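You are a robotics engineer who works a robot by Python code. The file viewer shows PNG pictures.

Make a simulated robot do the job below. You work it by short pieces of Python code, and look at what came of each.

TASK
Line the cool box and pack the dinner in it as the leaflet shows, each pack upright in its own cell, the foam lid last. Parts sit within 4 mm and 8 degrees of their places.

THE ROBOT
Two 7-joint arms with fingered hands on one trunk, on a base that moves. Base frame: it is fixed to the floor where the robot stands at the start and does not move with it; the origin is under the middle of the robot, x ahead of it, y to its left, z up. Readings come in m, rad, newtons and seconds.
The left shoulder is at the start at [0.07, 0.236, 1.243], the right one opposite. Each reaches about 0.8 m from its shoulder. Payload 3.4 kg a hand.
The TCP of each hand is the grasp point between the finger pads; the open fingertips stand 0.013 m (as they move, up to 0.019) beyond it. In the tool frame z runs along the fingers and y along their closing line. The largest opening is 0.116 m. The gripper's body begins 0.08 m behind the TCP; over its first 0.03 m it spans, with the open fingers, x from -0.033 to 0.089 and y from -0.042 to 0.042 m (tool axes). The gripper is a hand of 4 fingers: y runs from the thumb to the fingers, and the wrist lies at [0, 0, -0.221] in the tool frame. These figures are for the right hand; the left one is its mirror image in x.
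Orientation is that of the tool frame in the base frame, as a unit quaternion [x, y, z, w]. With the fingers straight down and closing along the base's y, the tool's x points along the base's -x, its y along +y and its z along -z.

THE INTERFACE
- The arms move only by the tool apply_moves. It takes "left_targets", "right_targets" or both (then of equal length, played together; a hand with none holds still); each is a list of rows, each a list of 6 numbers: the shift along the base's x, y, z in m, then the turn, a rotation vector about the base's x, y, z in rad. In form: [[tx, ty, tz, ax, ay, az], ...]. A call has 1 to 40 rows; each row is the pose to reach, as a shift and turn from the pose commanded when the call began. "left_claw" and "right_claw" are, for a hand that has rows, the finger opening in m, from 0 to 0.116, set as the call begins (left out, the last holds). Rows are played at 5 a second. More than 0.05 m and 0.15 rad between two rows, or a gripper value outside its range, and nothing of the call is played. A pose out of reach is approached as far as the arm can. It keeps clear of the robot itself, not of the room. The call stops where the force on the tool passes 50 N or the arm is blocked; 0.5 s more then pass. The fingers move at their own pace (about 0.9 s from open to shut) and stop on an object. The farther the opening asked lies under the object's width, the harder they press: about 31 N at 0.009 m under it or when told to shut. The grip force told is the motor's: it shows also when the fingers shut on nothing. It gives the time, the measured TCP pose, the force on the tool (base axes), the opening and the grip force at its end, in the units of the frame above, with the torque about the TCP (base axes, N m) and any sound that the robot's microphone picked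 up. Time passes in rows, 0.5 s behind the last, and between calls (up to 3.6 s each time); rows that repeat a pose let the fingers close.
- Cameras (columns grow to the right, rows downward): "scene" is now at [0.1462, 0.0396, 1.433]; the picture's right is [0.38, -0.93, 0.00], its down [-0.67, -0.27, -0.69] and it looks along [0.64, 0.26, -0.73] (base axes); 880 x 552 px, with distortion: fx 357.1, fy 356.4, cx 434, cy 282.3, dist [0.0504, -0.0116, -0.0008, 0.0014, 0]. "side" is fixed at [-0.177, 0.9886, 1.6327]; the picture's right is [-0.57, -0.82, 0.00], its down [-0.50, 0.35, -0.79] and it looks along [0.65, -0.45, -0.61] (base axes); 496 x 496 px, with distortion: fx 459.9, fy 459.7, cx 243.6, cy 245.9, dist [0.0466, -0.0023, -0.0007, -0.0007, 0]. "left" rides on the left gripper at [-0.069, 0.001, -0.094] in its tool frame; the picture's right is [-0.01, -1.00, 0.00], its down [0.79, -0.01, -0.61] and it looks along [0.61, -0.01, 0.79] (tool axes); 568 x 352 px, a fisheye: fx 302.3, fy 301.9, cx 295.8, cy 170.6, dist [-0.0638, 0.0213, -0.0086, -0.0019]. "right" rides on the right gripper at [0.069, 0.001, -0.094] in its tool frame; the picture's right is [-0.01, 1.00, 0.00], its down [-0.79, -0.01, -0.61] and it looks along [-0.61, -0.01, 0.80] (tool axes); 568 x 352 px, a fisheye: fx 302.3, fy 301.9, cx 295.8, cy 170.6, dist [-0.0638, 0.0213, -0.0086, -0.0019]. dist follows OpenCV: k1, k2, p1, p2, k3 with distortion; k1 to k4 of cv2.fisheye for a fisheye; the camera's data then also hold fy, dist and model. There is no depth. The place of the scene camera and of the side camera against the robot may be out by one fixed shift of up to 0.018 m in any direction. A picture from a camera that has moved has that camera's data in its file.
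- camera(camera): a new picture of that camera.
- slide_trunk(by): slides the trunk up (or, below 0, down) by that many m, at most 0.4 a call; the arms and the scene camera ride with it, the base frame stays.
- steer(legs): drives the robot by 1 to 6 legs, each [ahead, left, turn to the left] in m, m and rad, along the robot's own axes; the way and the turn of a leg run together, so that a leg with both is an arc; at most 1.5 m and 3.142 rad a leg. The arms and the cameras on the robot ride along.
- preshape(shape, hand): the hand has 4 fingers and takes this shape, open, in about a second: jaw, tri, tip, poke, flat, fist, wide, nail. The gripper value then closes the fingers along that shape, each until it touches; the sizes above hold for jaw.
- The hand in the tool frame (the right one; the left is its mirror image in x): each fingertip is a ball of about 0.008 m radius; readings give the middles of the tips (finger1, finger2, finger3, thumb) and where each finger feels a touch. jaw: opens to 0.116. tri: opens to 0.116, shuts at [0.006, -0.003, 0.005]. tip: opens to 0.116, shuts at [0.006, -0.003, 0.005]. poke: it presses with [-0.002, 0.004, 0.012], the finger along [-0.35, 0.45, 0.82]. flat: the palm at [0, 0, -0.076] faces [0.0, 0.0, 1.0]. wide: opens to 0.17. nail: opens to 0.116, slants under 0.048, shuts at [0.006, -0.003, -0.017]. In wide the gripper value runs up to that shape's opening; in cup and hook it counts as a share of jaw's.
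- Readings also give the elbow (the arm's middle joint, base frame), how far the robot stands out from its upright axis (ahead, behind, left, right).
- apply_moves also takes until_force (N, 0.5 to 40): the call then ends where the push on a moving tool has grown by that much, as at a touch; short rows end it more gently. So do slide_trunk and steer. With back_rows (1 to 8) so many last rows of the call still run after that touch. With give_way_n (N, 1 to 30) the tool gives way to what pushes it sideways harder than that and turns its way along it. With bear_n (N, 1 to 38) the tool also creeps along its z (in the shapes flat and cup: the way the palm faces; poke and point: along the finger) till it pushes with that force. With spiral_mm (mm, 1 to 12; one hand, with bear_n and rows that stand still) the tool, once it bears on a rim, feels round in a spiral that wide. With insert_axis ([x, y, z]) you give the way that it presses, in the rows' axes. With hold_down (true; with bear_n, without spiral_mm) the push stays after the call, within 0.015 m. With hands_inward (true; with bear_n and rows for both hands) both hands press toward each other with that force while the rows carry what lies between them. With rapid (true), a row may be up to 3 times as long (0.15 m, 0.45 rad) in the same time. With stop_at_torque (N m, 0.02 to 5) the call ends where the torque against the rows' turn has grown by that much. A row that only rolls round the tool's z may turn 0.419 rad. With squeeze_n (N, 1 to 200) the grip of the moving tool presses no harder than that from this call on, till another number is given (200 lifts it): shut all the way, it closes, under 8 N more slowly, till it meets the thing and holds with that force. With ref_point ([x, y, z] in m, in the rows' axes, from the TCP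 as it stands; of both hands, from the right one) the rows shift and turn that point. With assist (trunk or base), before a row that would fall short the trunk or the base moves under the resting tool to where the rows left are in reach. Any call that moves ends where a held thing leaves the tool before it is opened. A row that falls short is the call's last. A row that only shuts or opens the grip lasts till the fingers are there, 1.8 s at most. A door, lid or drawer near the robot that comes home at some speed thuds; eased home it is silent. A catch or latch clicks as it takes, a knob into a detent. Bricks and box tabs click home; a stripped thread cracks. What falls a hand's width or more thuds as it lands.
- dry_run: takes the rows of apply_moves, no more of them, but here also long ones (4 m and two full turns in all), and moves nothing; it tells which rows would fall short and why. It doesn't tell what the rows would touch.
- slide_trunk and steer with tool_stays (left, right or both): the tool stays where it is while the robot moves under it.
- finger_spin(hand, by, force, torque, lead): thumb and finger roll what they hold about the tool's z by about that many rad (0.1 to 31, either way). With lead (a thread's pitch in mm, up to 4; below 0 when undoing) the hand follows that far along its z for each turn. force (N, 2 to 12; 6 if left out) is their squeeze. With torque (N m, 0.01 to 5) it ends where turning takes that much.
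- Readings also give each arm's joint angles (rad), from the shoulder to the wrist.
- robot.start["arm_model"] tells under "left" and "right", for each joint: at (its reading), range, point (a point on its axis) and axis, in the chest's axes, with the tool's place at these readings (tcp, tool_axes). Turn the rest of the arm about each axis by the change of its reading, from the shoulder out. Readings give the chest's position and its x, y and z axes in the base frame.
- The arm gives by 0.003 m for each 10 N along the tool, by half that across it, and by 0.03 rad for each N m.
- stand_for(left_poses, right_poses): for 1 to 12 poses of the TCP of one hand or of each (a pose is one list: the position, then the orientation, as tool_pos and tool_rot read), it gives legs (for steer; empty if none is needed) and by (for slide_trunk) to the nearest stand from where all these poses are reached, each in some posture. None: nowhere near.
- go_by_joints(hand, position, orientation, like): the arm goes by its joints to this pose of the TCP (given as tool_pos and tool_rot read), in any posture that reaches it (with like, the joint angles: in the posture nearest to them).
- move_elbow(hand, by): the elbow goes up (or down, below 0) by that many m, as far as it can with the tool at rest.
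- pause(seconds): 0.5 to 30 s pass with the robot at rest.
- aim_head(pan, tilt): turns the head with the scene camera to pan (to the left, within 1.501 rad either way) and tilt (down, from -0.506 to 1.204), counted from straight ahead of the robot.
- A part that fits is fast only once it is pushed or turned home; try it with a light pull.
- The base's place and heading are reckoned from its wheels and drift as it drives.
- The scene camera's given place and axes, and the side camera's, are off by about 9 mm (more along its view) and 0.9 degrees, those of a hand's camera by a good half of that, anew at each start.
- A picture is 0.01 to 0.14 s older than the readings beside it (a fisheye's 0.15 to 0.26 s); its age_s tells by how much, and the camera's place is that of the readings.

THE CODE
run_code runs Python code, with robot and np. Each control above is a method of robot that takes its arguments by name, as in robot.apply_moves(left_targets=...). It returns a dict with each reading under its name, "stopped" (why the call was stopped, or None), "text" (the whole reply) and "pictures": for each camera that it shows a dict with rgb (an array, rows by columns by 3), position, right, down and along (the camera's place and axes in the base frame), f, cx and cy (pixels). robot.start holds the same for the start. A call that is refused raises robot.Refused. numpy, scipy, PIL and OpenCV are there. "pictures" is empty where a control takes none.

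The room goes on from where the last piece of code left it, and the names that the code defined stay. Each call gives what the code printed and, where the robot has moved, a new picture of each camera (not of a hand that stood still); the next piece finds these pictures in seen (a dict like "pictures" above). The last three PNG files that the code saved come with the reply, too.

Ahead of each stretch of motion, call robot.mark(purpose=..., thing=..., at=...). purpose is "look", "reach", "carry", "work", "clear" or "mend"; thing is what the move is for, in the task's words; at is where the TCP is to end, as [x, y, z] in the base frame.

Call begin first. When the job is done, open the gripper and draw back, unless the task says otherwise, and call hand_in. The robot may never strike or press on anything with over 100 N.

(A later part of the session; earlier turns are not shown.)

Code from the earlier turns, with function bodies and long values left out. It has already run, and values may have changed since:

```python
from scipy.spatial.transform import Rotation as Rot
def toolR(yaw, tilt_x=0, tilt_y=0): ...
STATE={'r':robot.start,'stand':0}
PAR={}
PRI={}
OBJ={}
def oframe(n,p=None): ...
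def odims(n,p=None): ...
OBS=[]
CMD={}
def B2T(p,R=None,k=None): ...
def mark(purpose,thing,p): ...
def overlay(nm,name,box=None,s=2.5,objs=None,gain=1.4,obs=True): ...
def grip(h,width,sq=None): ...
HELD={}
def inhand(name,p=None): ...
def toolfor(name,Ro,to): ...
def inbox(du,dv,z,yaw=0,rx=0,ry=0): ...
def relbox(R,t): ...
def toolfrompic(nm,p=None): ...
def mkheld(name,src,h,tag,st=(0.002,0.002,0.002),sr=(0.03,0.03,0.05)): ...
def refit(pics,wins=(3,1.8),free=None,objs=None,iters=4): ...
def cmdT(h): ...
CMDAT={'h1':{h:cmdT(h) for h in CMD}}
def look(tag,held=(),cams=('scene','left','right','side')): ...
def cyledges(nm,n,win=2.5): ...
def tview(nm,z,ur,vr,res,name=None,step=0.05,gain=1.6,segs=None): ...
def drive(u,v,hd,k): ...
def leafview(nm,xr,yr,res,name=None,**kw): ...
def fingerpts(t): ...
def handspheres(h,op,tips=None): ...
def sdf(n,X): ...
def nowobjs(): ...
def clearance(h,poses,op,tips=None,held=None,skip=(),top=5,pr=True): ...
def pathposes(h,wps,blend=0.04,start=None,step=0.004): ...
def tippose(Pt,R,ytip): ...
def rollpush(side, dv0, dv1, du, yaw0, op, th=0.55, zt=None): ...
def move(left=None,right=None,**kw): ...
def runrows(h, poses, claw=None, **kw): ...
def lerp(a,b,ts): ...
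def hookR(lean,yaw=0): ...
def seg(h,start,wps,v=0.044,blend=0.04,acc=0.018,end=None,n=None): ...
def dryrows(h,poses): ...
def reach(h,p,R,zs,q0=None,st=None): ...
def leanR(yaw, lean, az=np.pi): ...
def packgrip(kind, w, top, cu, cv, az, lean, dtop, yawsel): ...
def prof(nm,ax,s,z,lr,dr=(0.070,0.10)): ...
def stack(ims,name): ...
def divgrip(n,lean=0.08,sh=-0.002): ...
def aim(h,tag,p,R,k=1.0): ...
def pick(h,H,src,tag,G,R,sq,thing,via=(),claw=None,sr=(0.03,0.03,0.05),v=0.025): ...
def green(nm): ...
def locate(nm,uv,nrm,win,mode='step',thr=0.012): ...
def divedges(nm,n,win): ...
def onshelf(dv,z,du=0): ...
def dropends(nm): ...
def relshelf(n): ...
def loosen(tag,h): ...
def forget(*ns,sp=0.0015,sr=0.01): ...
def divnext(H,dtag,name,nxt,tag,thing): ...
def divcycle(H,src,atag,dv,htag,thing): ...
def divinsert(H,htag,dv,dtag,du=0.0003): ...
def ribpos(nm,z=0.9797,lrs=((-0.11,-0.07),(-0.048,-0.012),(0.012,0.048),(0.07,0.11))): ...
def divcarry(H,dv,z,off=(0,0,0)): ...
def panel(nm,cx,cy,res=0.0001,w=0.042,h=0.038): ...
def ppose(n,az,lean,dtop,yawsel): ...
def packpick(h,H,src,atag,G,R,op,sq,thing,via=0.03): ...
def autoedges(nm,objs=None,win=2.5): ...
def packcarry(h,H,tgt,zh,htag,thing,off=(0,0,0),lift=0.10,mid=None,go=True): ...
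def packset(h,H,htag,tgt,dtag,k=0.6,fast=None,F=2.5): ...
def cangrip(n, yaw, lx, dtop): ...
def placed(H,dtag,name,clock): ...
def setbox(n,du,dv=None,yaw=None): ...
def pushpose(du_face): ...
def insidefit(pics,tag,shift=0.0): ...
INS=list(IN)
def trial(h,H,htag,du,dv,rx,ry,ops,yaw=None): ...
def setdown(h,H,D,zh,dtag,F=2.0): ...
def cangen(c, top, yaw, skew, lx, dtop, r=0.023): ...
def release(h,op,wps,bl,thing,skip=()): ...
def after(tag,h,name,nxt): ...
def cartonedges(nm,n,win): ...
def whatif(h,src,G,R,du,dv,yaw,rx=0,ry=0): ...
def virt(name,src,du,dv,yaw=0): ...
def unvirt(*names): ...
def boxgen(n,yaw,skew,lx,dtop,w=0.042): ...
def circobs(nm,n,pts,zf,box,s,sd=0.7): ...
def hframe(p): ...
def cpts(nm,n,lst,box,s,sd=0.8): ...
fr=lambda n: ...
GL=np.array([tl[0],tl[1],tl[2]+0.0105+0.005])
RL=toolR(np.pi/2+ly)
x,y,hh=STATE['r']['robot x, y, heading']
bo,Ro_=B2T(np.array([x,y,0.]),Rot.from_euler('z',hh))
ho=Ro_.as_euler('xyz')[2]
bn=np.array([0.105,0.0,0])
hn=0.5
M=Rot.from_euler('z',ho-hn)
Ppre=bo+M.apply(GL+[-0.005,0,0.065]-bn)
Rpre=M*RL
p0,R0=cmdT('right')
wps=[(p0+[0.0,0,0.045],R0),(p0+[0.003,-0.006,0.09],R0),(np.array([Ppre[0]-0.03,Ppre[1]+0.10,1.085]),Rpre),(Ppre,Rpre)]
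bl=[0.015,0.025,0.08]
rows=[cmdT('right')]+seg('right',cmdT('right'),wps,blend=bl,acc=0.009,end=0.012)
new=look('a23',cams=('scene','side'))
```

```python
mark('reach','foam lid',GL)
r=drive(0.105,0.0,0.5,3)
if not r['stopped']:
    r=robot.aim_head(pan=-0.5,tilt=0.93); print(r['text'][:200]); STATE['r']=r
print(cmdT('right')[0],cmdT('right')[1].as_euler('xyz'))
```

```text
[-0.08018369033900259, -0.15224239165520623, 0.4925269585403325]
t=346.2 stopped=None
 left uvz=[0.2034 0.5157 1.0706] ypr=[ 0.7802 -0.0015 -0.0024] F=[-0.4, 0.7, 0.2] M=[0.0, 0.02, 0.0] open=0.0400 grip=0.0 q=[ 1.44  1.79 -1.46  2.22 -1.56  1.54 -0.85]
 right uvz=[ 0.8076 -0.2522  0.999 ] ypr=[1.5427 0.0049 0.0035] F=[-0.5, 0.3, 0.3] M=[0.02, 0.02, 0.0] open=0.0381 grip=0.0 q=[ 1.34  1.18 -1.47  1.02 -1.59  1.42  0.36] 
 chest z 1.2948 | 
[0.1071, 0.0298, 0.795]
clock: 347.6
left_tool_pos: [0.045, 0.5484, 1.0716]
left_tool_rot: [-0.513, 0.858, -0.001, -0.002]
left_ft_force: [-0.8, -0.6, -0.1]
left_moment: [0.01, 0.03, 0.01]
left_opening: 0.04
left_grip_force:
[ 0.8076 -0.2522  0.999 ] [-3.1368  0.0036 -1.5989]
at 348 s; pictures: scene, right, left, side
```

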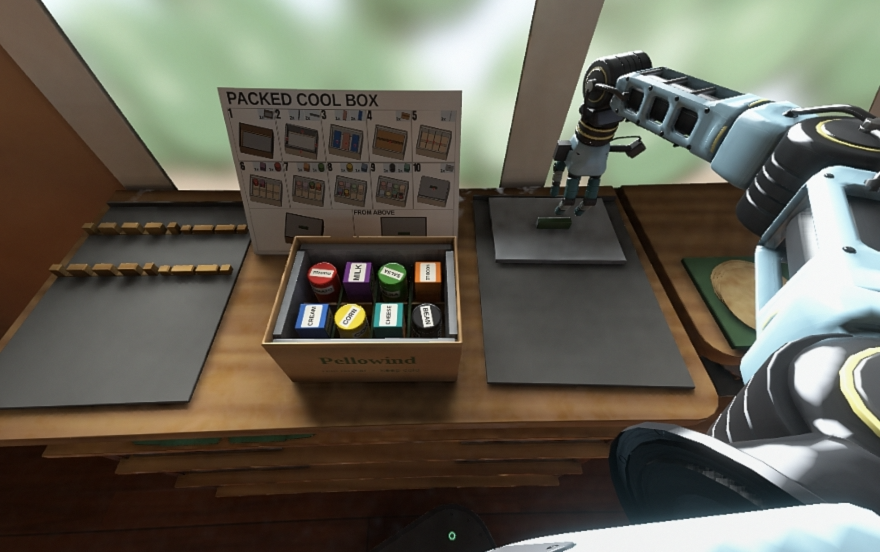

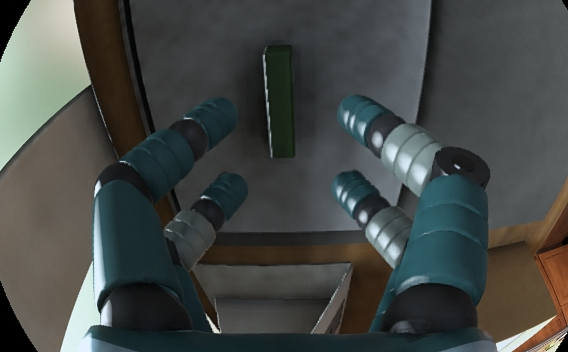

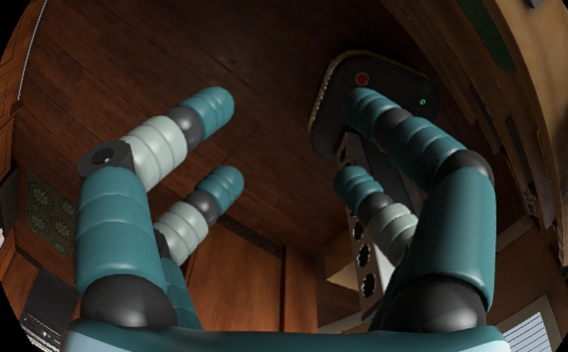

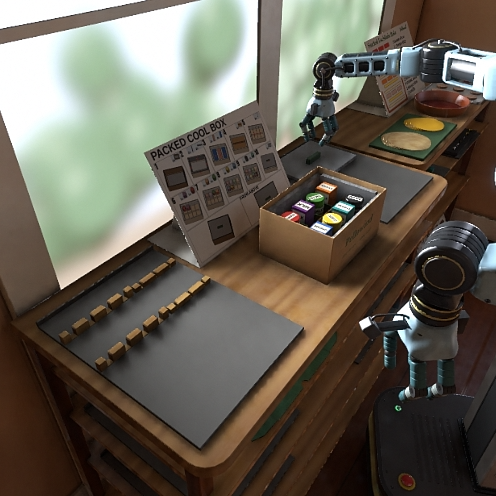

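```python
new=look('a24',cams=('scene','right','side'))
overlay('a24_scene','o.png',box=(200,70,660,400),s=3,obs=False,objs=['box','lid','handle','leaf']+INS[4:],gain=1.6)
overlay('a24_right','o2.png',s=2.2,obs=False,objs=['box','lid','handle','leaf'],gain=1.8)
print([(k,round(PAR[k],4),PRI[k]) for k in PAR if k.startswith('st3')])
```

```text
[('st3.x', np.float64(-0.0022), (np.float64(-0.0021796928340281126), 0.02)), ('st3.y', np.float64(0.0041), (np.float64(0.004078247679705707), 0.02)), ('st3.h', -0.0015, (-0.0015269585403324907, 0.02))]
at 348 s; pictures: o.png, o2.png
```

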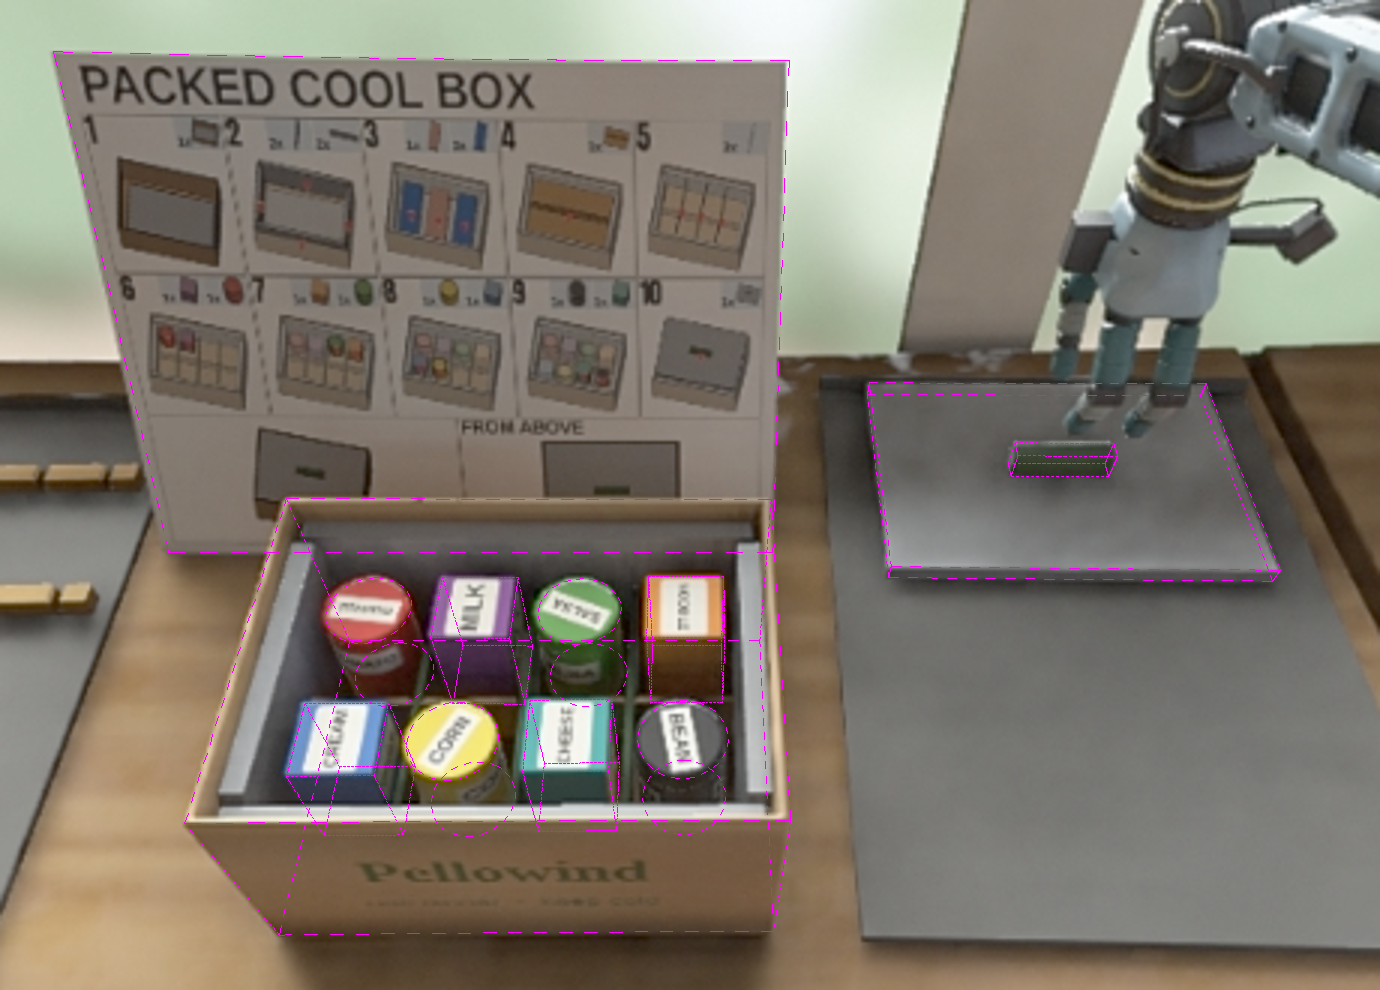

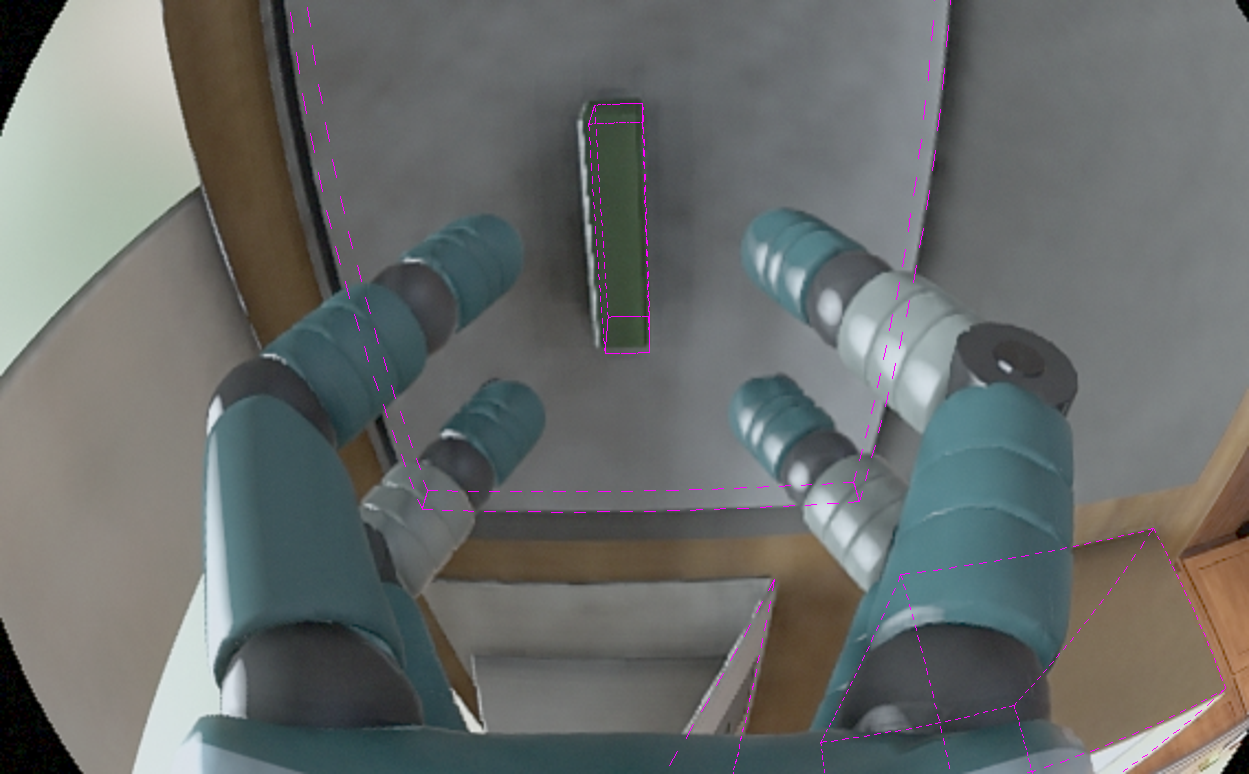

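```python
OBJ['handle']['noedge']=True
refit(new,wins=(4,2.5,1.8),free=lambda n:n.startswith('a24_') or n.startswith('st3'))
print([(k,round(PAR[k],4)) for k in PAR if k.startswith(('st3','a24_right','a24_scene'))])
overlay('a24_right','o.png',box=(240,30,320,170),s=8,obs=True,objs=['handle'],gain=2.2)
overlay('a24_right','o2.png',s=2.2,obs=True,objs=['box','lid','handle','leaf'],gain=1.8)
```

```text
a24_scene 219 rms 0.35 | a24_right 24 rms 0.15 | a24_side 134 rms 0.48 | 
[('st3.x', np.float64(-0.0028)), ('st3.y', np.float64(0.0041)), ('st3.h', np.float64(-0.001)), ('a24_scene.tx', np.float64(0.0008)), ('a24_scene.rx', np.float64(0.0005)), ('a24_scene.ty', np.float64(-0.0001)), ('a24_scene.ry', np.float64(0.0016)), ('a24_scene.tz', np.float64(0.0006)), ('a24_scene.rz', np.float64(-0.0005)), ('a24_right.tx', np.float64(0.0005)), ('a24_right.rx', np.float64(-0.0004)), ('a24_right.ty', np.float64(0.0001)), ('a24_right.ry', np.float64(0.0002)), ('a24_right.tz', np.float64(0.0011)), ('a24_right.rz', np.float64(0.001))]
at 348 s; pictures: o.png, o2.png
```

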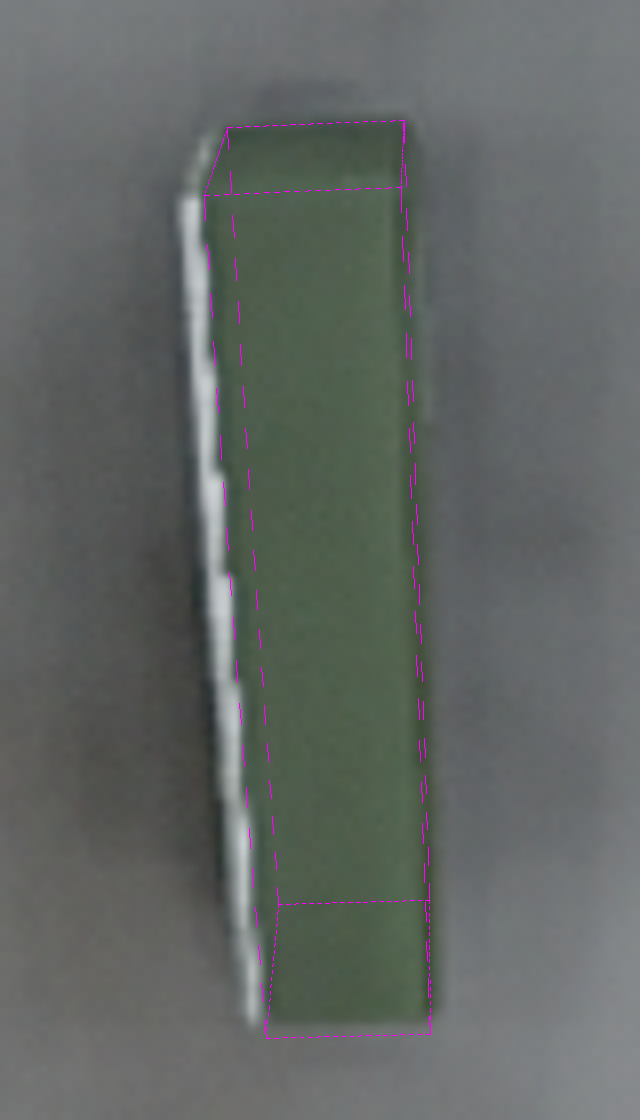

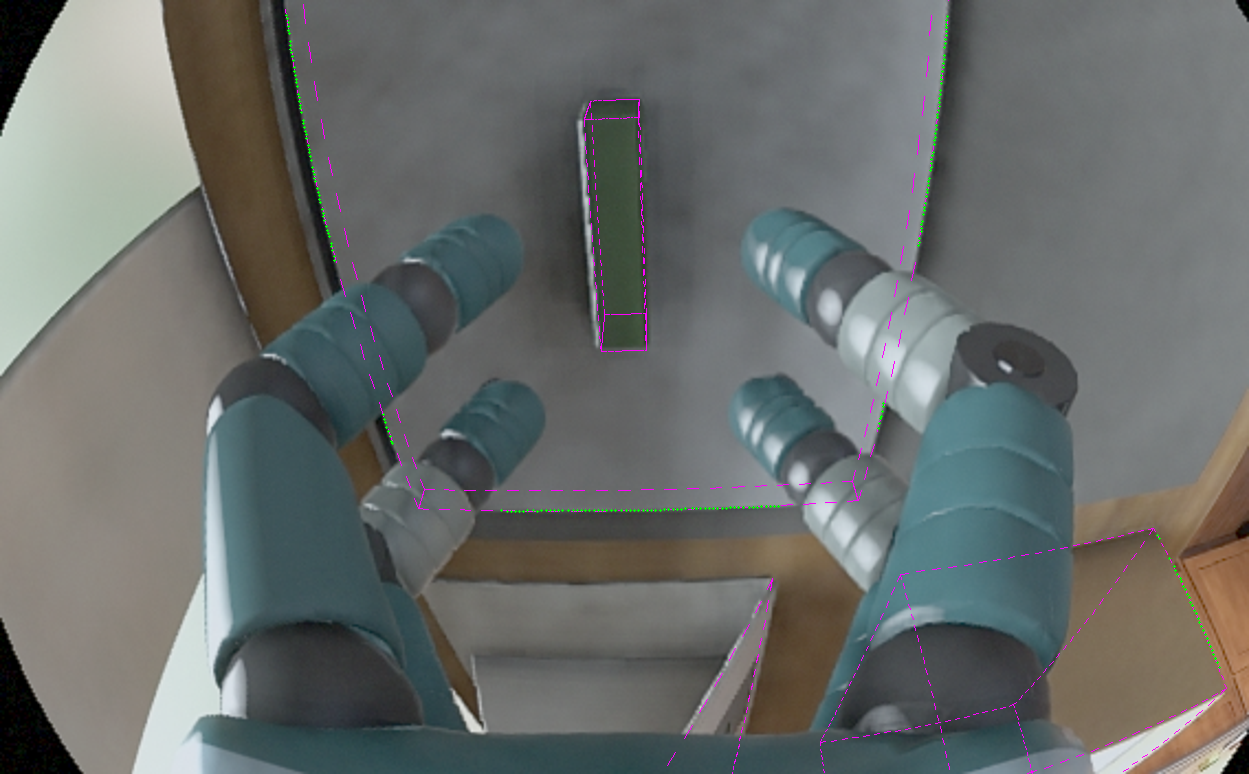

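```python
PAR['hd.W']=0.0158; PAR['hd.du']=0; PAR['hd.dv']=0
Rl,tl=oframe('handle'); ly=PAR['lid.yaw']
GL=np.array([tl[0],tl[1],tl[2]+0.0108+0.005]); RL=toolR(np.pi/2+ly)
pa,Ra=toolfrompic('a24_right'); pc,Rc_=CMDAT['a24']['right']; print(GL,pc-pa,(Rc_*Rot.from_matrix(Ra).inv()).as_rotvec(), cmdT('right')[0]-pa)
clearance('right',pathposes('right',[(GL+[0,0,0.03],RL),(GL,RL)],blend=0.012),0.038)
print(dryrows('right',seg('right',cmdT('right'),[(GL+[0,0,0.03],RL),(GL,RL),(GL+[0,0,0.15],RL)],v=0.03,blend=0.012)))
```

```text
[ 0.8131 -0.2457  0.9348] [ 0.0006 -0.0007 -0.0001] [ 0.0022  0.0017 -0.0018] [ 0.0002 -0.0001 -0.0001]
  clear mm: lid 2.8 handle 11.1 tray 14.2 leaf 156.7 box 207.4
8 rows: every row is in reach
True
at 348 s; pictures: scene, side
```

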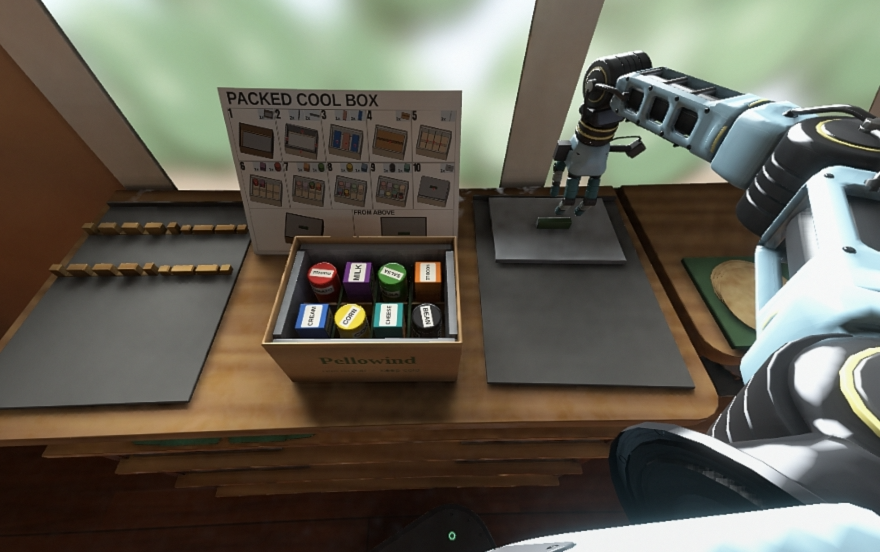

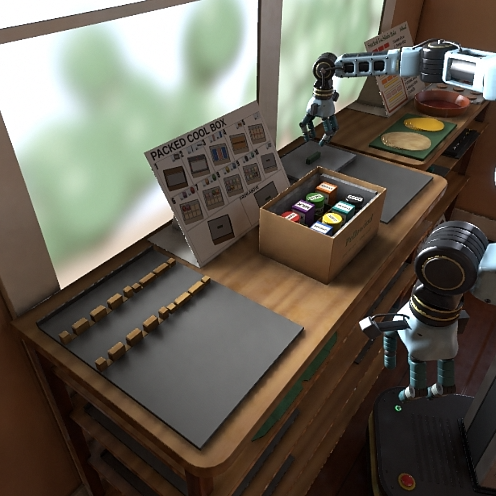

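```python
OBS[:]=[o for o in OBS if o.get('obj')!='handle']
OBJ['handle']['frame']=lambda p:oframe('lid',p); OBJ['handle']['dims']=('hd.W','hd.L',lambda p:p['lid.H']+p['hd.H'])
CMDAT['a24']={h:cmdT(h) for h in CMD}
mark('reach','foam lid',GL)
r=move(right=[(GL+[0,0,0.03],RL),(GL+[0,0,0.0003],RL)],v=0.022,acc=0.010,end=0.006,blend=0.012)
new=look('gH20',cams=('right','scene')); loosen('gH20','right')
refit(new,wins=(4,2.5,1.8),free=lambda n:n.startswith('gH20_'))
pa,Ra=toolfrompic('gH20_right'); print('tool-G',pa-GL,(Rot.from_matrix(Ra)*RL.inv()).as_rotvec())
overlay('gH20_right','o.png',s=2.2,obs=True,objs=['box','lid','handle','leaf'],gain=1.8)
```

```text
t=349.2 stopped=None
 right uvz=[ 0.8116 -0.2441  0.936 ] ypr=[1.5504 0.006  0.0019] F=[-0.3, 0.0, -1.1] M=[-0.04, 0.03, 0.01] open=0.0381 grip=0.0 q=[ 1.22  1.06 -1.48  0.85 -1.56  1.28  0.3 ] 
 chest z 1.2936 | right joints allow a turn about the tool's z of: [2.618, -3.316]
gH20_right 24 rms 0.10 | gH20_scene 213 rms 0.34 | 
tool-G [-0.      0.0007  0.0014] [-0.0004 -0.0067 -0.0021]
at 349 s; pictures: scene, right, side, o.png
```

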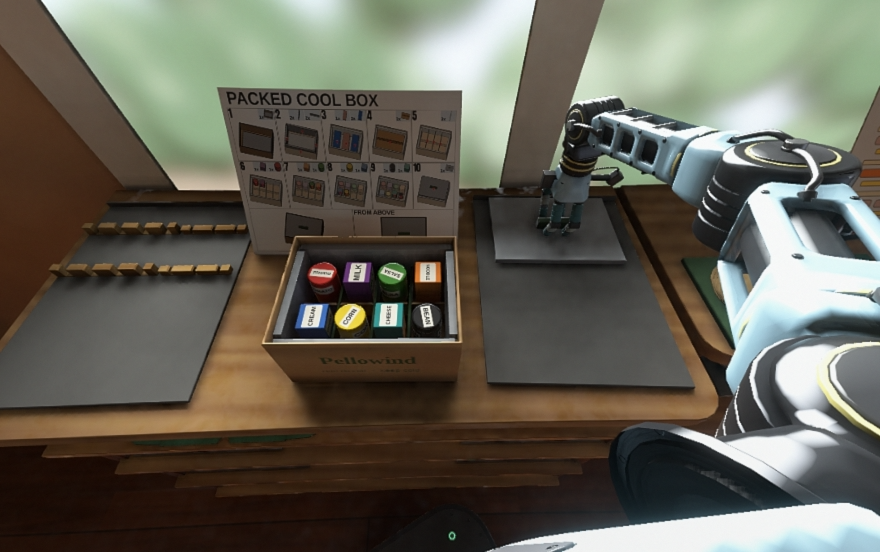

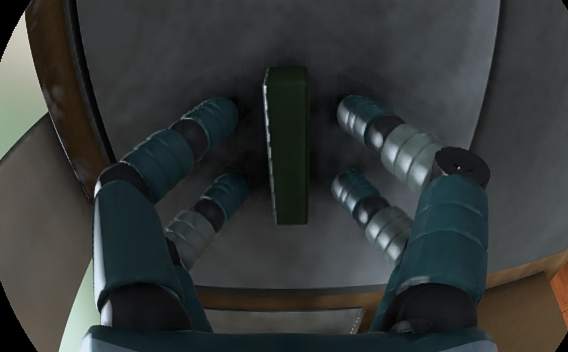

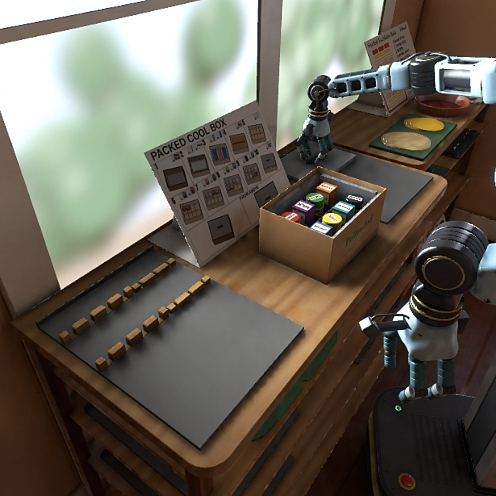

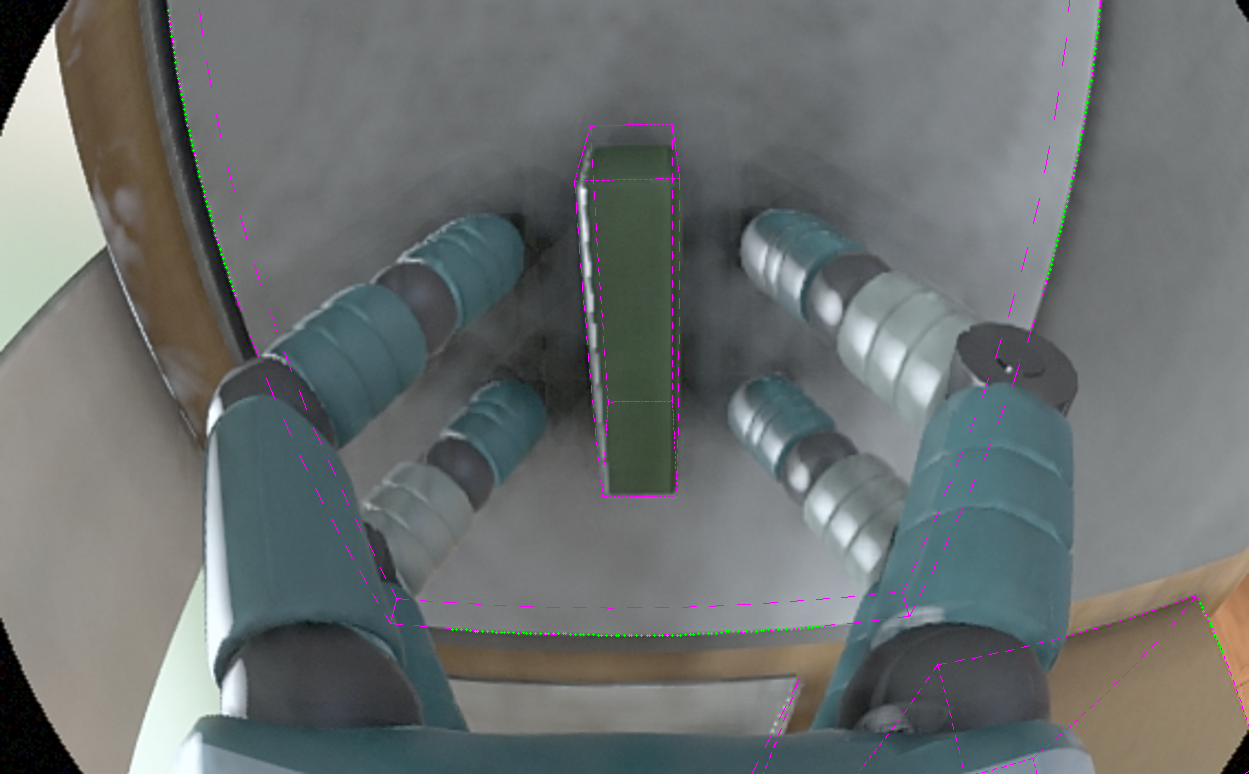

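```python
mkheld('H20','lid','right','gH20',st=(0.002,0.002,0.001),sr=(0.03,0.03,0.03)); OBJ['lid']['t1']=OBJ['handle']['t1']=STATE['r']['clock']+0.1
print(HELD['H20']['tcp'])
r=grip('right',0.0,15)
def lidlook(tag,cams=('scene','right','side')):
    new=look(tag,held=['H20'],cams=cams); loosen(tag,'right')
    for n in('H20@'+tag,'H20handle@'+tag): OBJ[n]['t0']-=0.05; OBJ[n]['t1']+=0.05
    OBJ['H20@'+tag]['kw']={}; OBJ['H20handle@'+tag]['noedge']=True
    return new
new=lidlook('qH20')
for k in PAR:
    if k.startswith('qH20_right'): PAR[k]=PAR[k.replace('qH20','gH20')]
refit(new,wins=(5,3,1.8),free=lambda n:n.startswith('qH20_') or n.startswith('H20.'))
print([ (k,round(PAR[k],4)) for k in PAR if k.startswith('H20.')]); R0,t0=oframe('H20@qH20'); print(t0,Rot.from_matrix(R0).as_euler('xyz'))
overlay('qH20_right','o.png',s=2.2,obs=True,objs=['box','H20@qH20','H20handle@qH20','leaf'],gain=1.8)
```

```text
[-0.      0.0007  0.0287]
t=350.8 stopped=None
 right uvz=[ 0.8118 -0.2439  0.9363] ypr=[1.5532 0.006  0.0019] F=[-0.8, -0.4, 0.4] M=[0.0, 0.01, 0.04] open=0.0136 grip=15.0 q=[ 1.22  1.06 -1.48  0.85 -1.56  1.28  0.3 ] 
 chest z 1.2936 | left_mean force: [-0.17, -0.14, 0.09] ; right_mean force: [0.08, 0.12, 0.22] ; right_touch: [[0.0187, 0.008, 0.0033], [-0.0193, 0.0083, 0.0039], [-0.0188, -0.0083, 0.0034], [0.0185, -0.0076, 0.0036]] ; right joints allow a turn about the tool's z of: [2.618, -3.316]
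 tips [[0.019, 0.0138, 0.0033], [-0.0186, 0.0142, 0.0042], [-0.0189, -0.0131, 0.0041], [0.0195, -0.0129, 0.0037]]
qH20_scene 216 rms 0.35 | qH20_right 24 rms 0.10 | qH20_side 129 rms 0.50 | 
[('H20.dx', np.float64(-0.0006)), ('H20.ax', np.float64(0.0011)), ('H20.dy', np.float64(0.0001)), ('H20.ay', np.float64(-0.0103)), ('H20.dz', np.float64(0.0016)), ('H20.az', np.float64(-0.0002))]
[ 0.8127 -0.2457  0.9084] [ 0.0008 -0.0108 -0.0174]
at 351 s; pictures: scene, right, side, o.png
```

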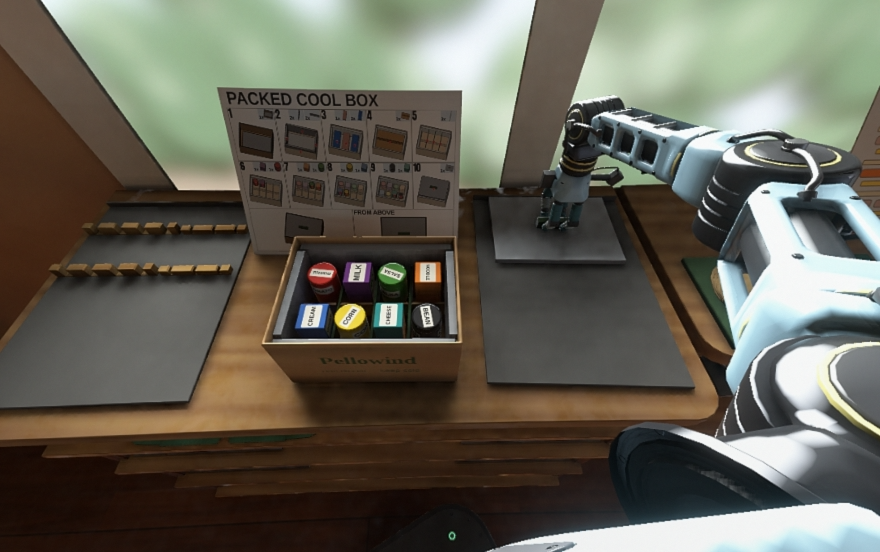

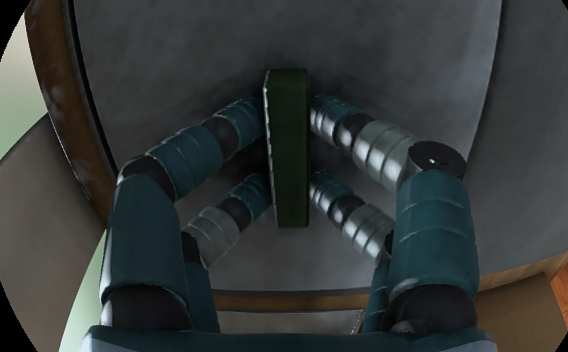

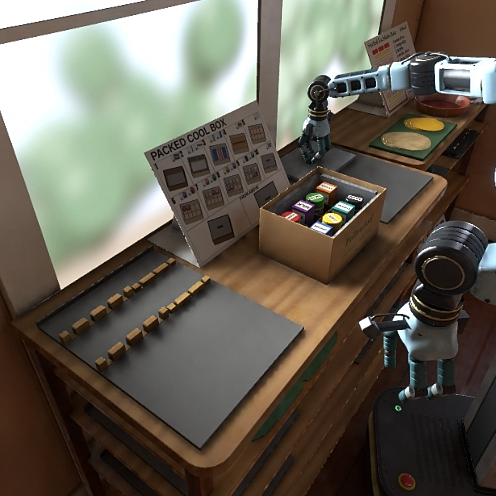

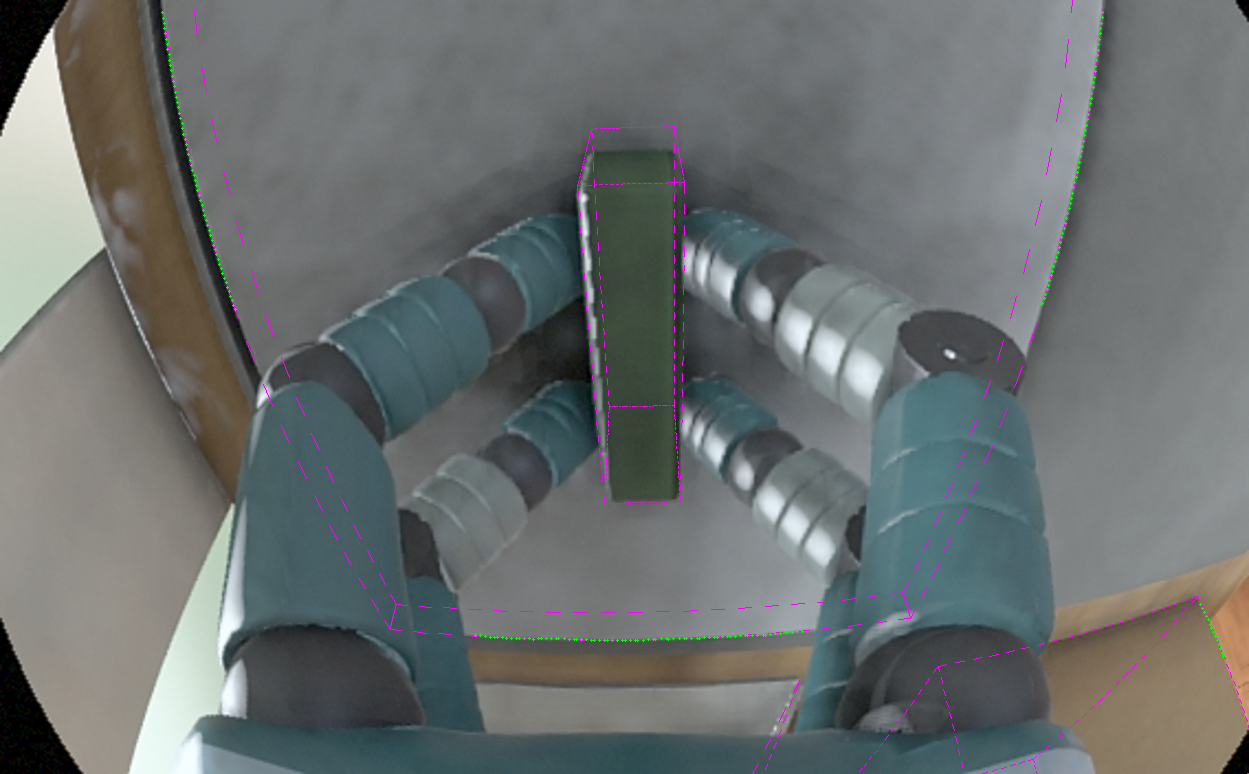

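```python
Rt,tt=inbox(0,0,1.041,0); Hp=toolfor('H20',Rt,tt); p0,R0=cmdT('right'); print(Hp[0],Hp[1].as_euler('xyz'))
zt=Hp[0][2]+0.022
wps=[(p0+[-0.002,0,0.05],R0),(np.array([0.70,-0.225,zt+0.005]),Hp[1]),(np.array([Hp[0][0]+0.004,Hp[0][1]-0.015,zt]),Hp[1]),Hp]; bl=[0.03,0.06,0.018]
P=pathposes('right',wps,blend=bl)
clearance('right',P,0.014,held='H20',skip=('handle',),top=8)
Rh,th=inhand('H20')
for p,R in P[::6]:
    c=p+R.apply(th); print(np.round(c,3),'left edge v %.3f far edge u %.3f'%(c[1]+0.129,c[0]+0.094))
rows=seg('right',cmdT('right'),wps,blend=bl,v=0.036,acc=0.009,end=0.006); print(len(rows),dryrows('right',rows))
```

```text
[0.5758 0.1093 1.0681] [ 3.138  -0.0014 -1.5725]
  clear mm: *tray -0.1 *box 7.8 tray 14.5 *linB 20.8 *linL 21.0 *linF 21.0 *linR 21.0 *noodleB 31.6
[ 0.813 -0.246  0.908] left edge v -0.117 far edge u 0.907
[ 0.812 -0.246  0.932] left edge v -0.117 far edge u 0.906
[ 0.806 -0.245  0.955] left edge v -0.116 far edge u 0.900
[ 0.793 -0.243  0.975] left edge v -0.114 far edge u 0.887
[ 0.777 -0.24   0.992] left edge v -0.111 far edge u 0.871
[ 0.76  -0.237  1.008] left edge v -0.108 far edge u 0.854
[ 0.743 -0.234  1.025] left edge v -0.105 far edge u 0.837
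[ 0.726 -0.229  1.041] left edge v -0.100 far edge u 0.820
[ 0.709 -0.218  1.054] left edge v -0.089 far edge u 0.803
[ 0.695 -0.201  1.063] left edge v -0.072 far edge u 0.789
[ 0.683 -0.181  1.067] left edge v -0.052 far edge u 0.777
[ 0.674 -0.159  1.067] left edge v -0.030 far edge u 0.768
[ 0.666 -0.137  1.067] left edge v -0.008 far edge u 0.760
[ 0.658 -0.114  1.066] left edge v 0.015 far edge u 0.752
[ 0.649 -0.092  1.066] left edge v 0.037 far edge u 0.743
[ 0.641 -0.07   1.066] left edge v 0.059 far edge u 0.735
[ 0.632 -0.047  1.065] left edge v 0.082 far edge u 0.726
[ 0.624 -0.025  1.065] left edge v 0.104 far edge u 0.718
[ 0.616 -0.003  1.065] left edge v 0.126 far edge u 0.710
[0.607 0.02  1.064] left edge v 0.149 far edge u 0.701
[0.599 0.042 1.064] left edge v 0.171 far edge u 0.693
[0.59  0.064 1.063] left edge v 0.193 far edge u 0.684
[0.582 0.087 1.062] left edge v 0.216 far edge u 0.676
[0.576 0.104 1.047] left edge v 0.233 far edge u 0.670
21 rows: every row is in reach
21 True
at 351 s; pictures: scene, side
```

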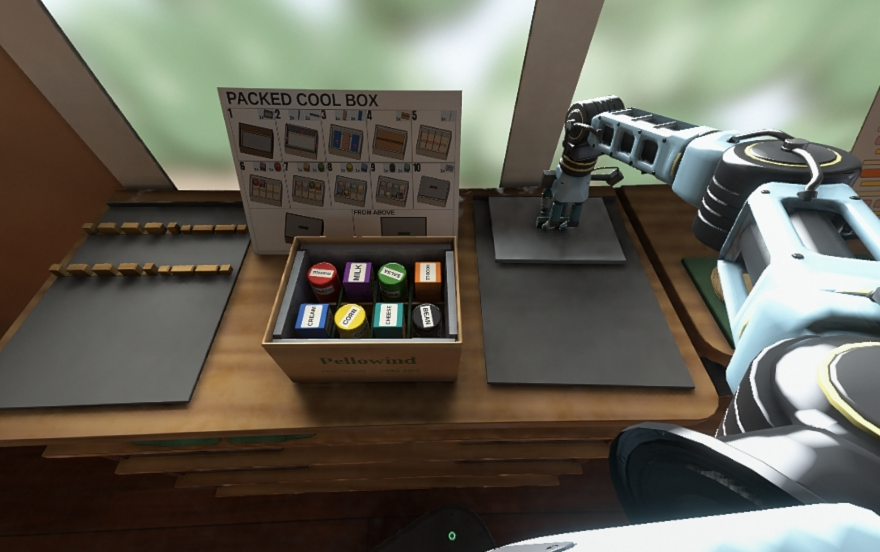

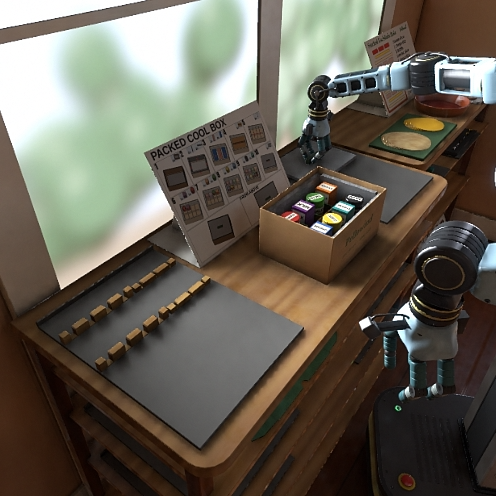

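```python
mark('carry','foam lid',Hp[0]-[0,0,0.021])
r=runrows('right',rows)
new=lidlook('h23')
OBS[:]=[o for o in OBS if not o.get('obj','').startswith('H20@q')]
for a in 'xyz': PRI[f'H20.d{a}']=(PAR[f'H20.d{a}'],0.001); PRI[f'H20.a{a}']=(PAR[f'H20.a{a}'],0.02)
O_=['H20@h23','H20handle@h23','box','leaf']
overlay('h23_scene','o.png',box=(240,190,490,395),s=5,obs=False,objs=O_,gain=1.8)
overlay('h23_side','o2.png',box=(245,140,405,295),s=7,obs=False,objs=O_,gain=1.4)
overlay('h23_right','o3.png',s=2.2,obs=False,objs=O_,gain=1.8)
```

```text
t=355.5 stopped=None
 right uvz=[0.5746 0.1126 1.0683] ypr=[ 1.5704  0.0008 -0.0044] F=[-0.8, 0.3, -1.5] M=[0.01, 0.0, -0.04] open=0.0136 grip=15.4 q=[ 1.48  0.68 -1.47  1.8  -1.63  1.63  1.61] 
 chest z 1.2929 | right_touch: [[0.0192, 0.0083, 0.0049], [-0.0189, 0.0076, 0.0044], [-0.0189, -0.0082, 0.0039], [0.0188, -0.0083, 0.0044]] ; right joints allow a turn about the tool's z of: [1.396, -4.538]
at 356 s; pictures: scene, right, side, o.png, o2.png, o3.png
```

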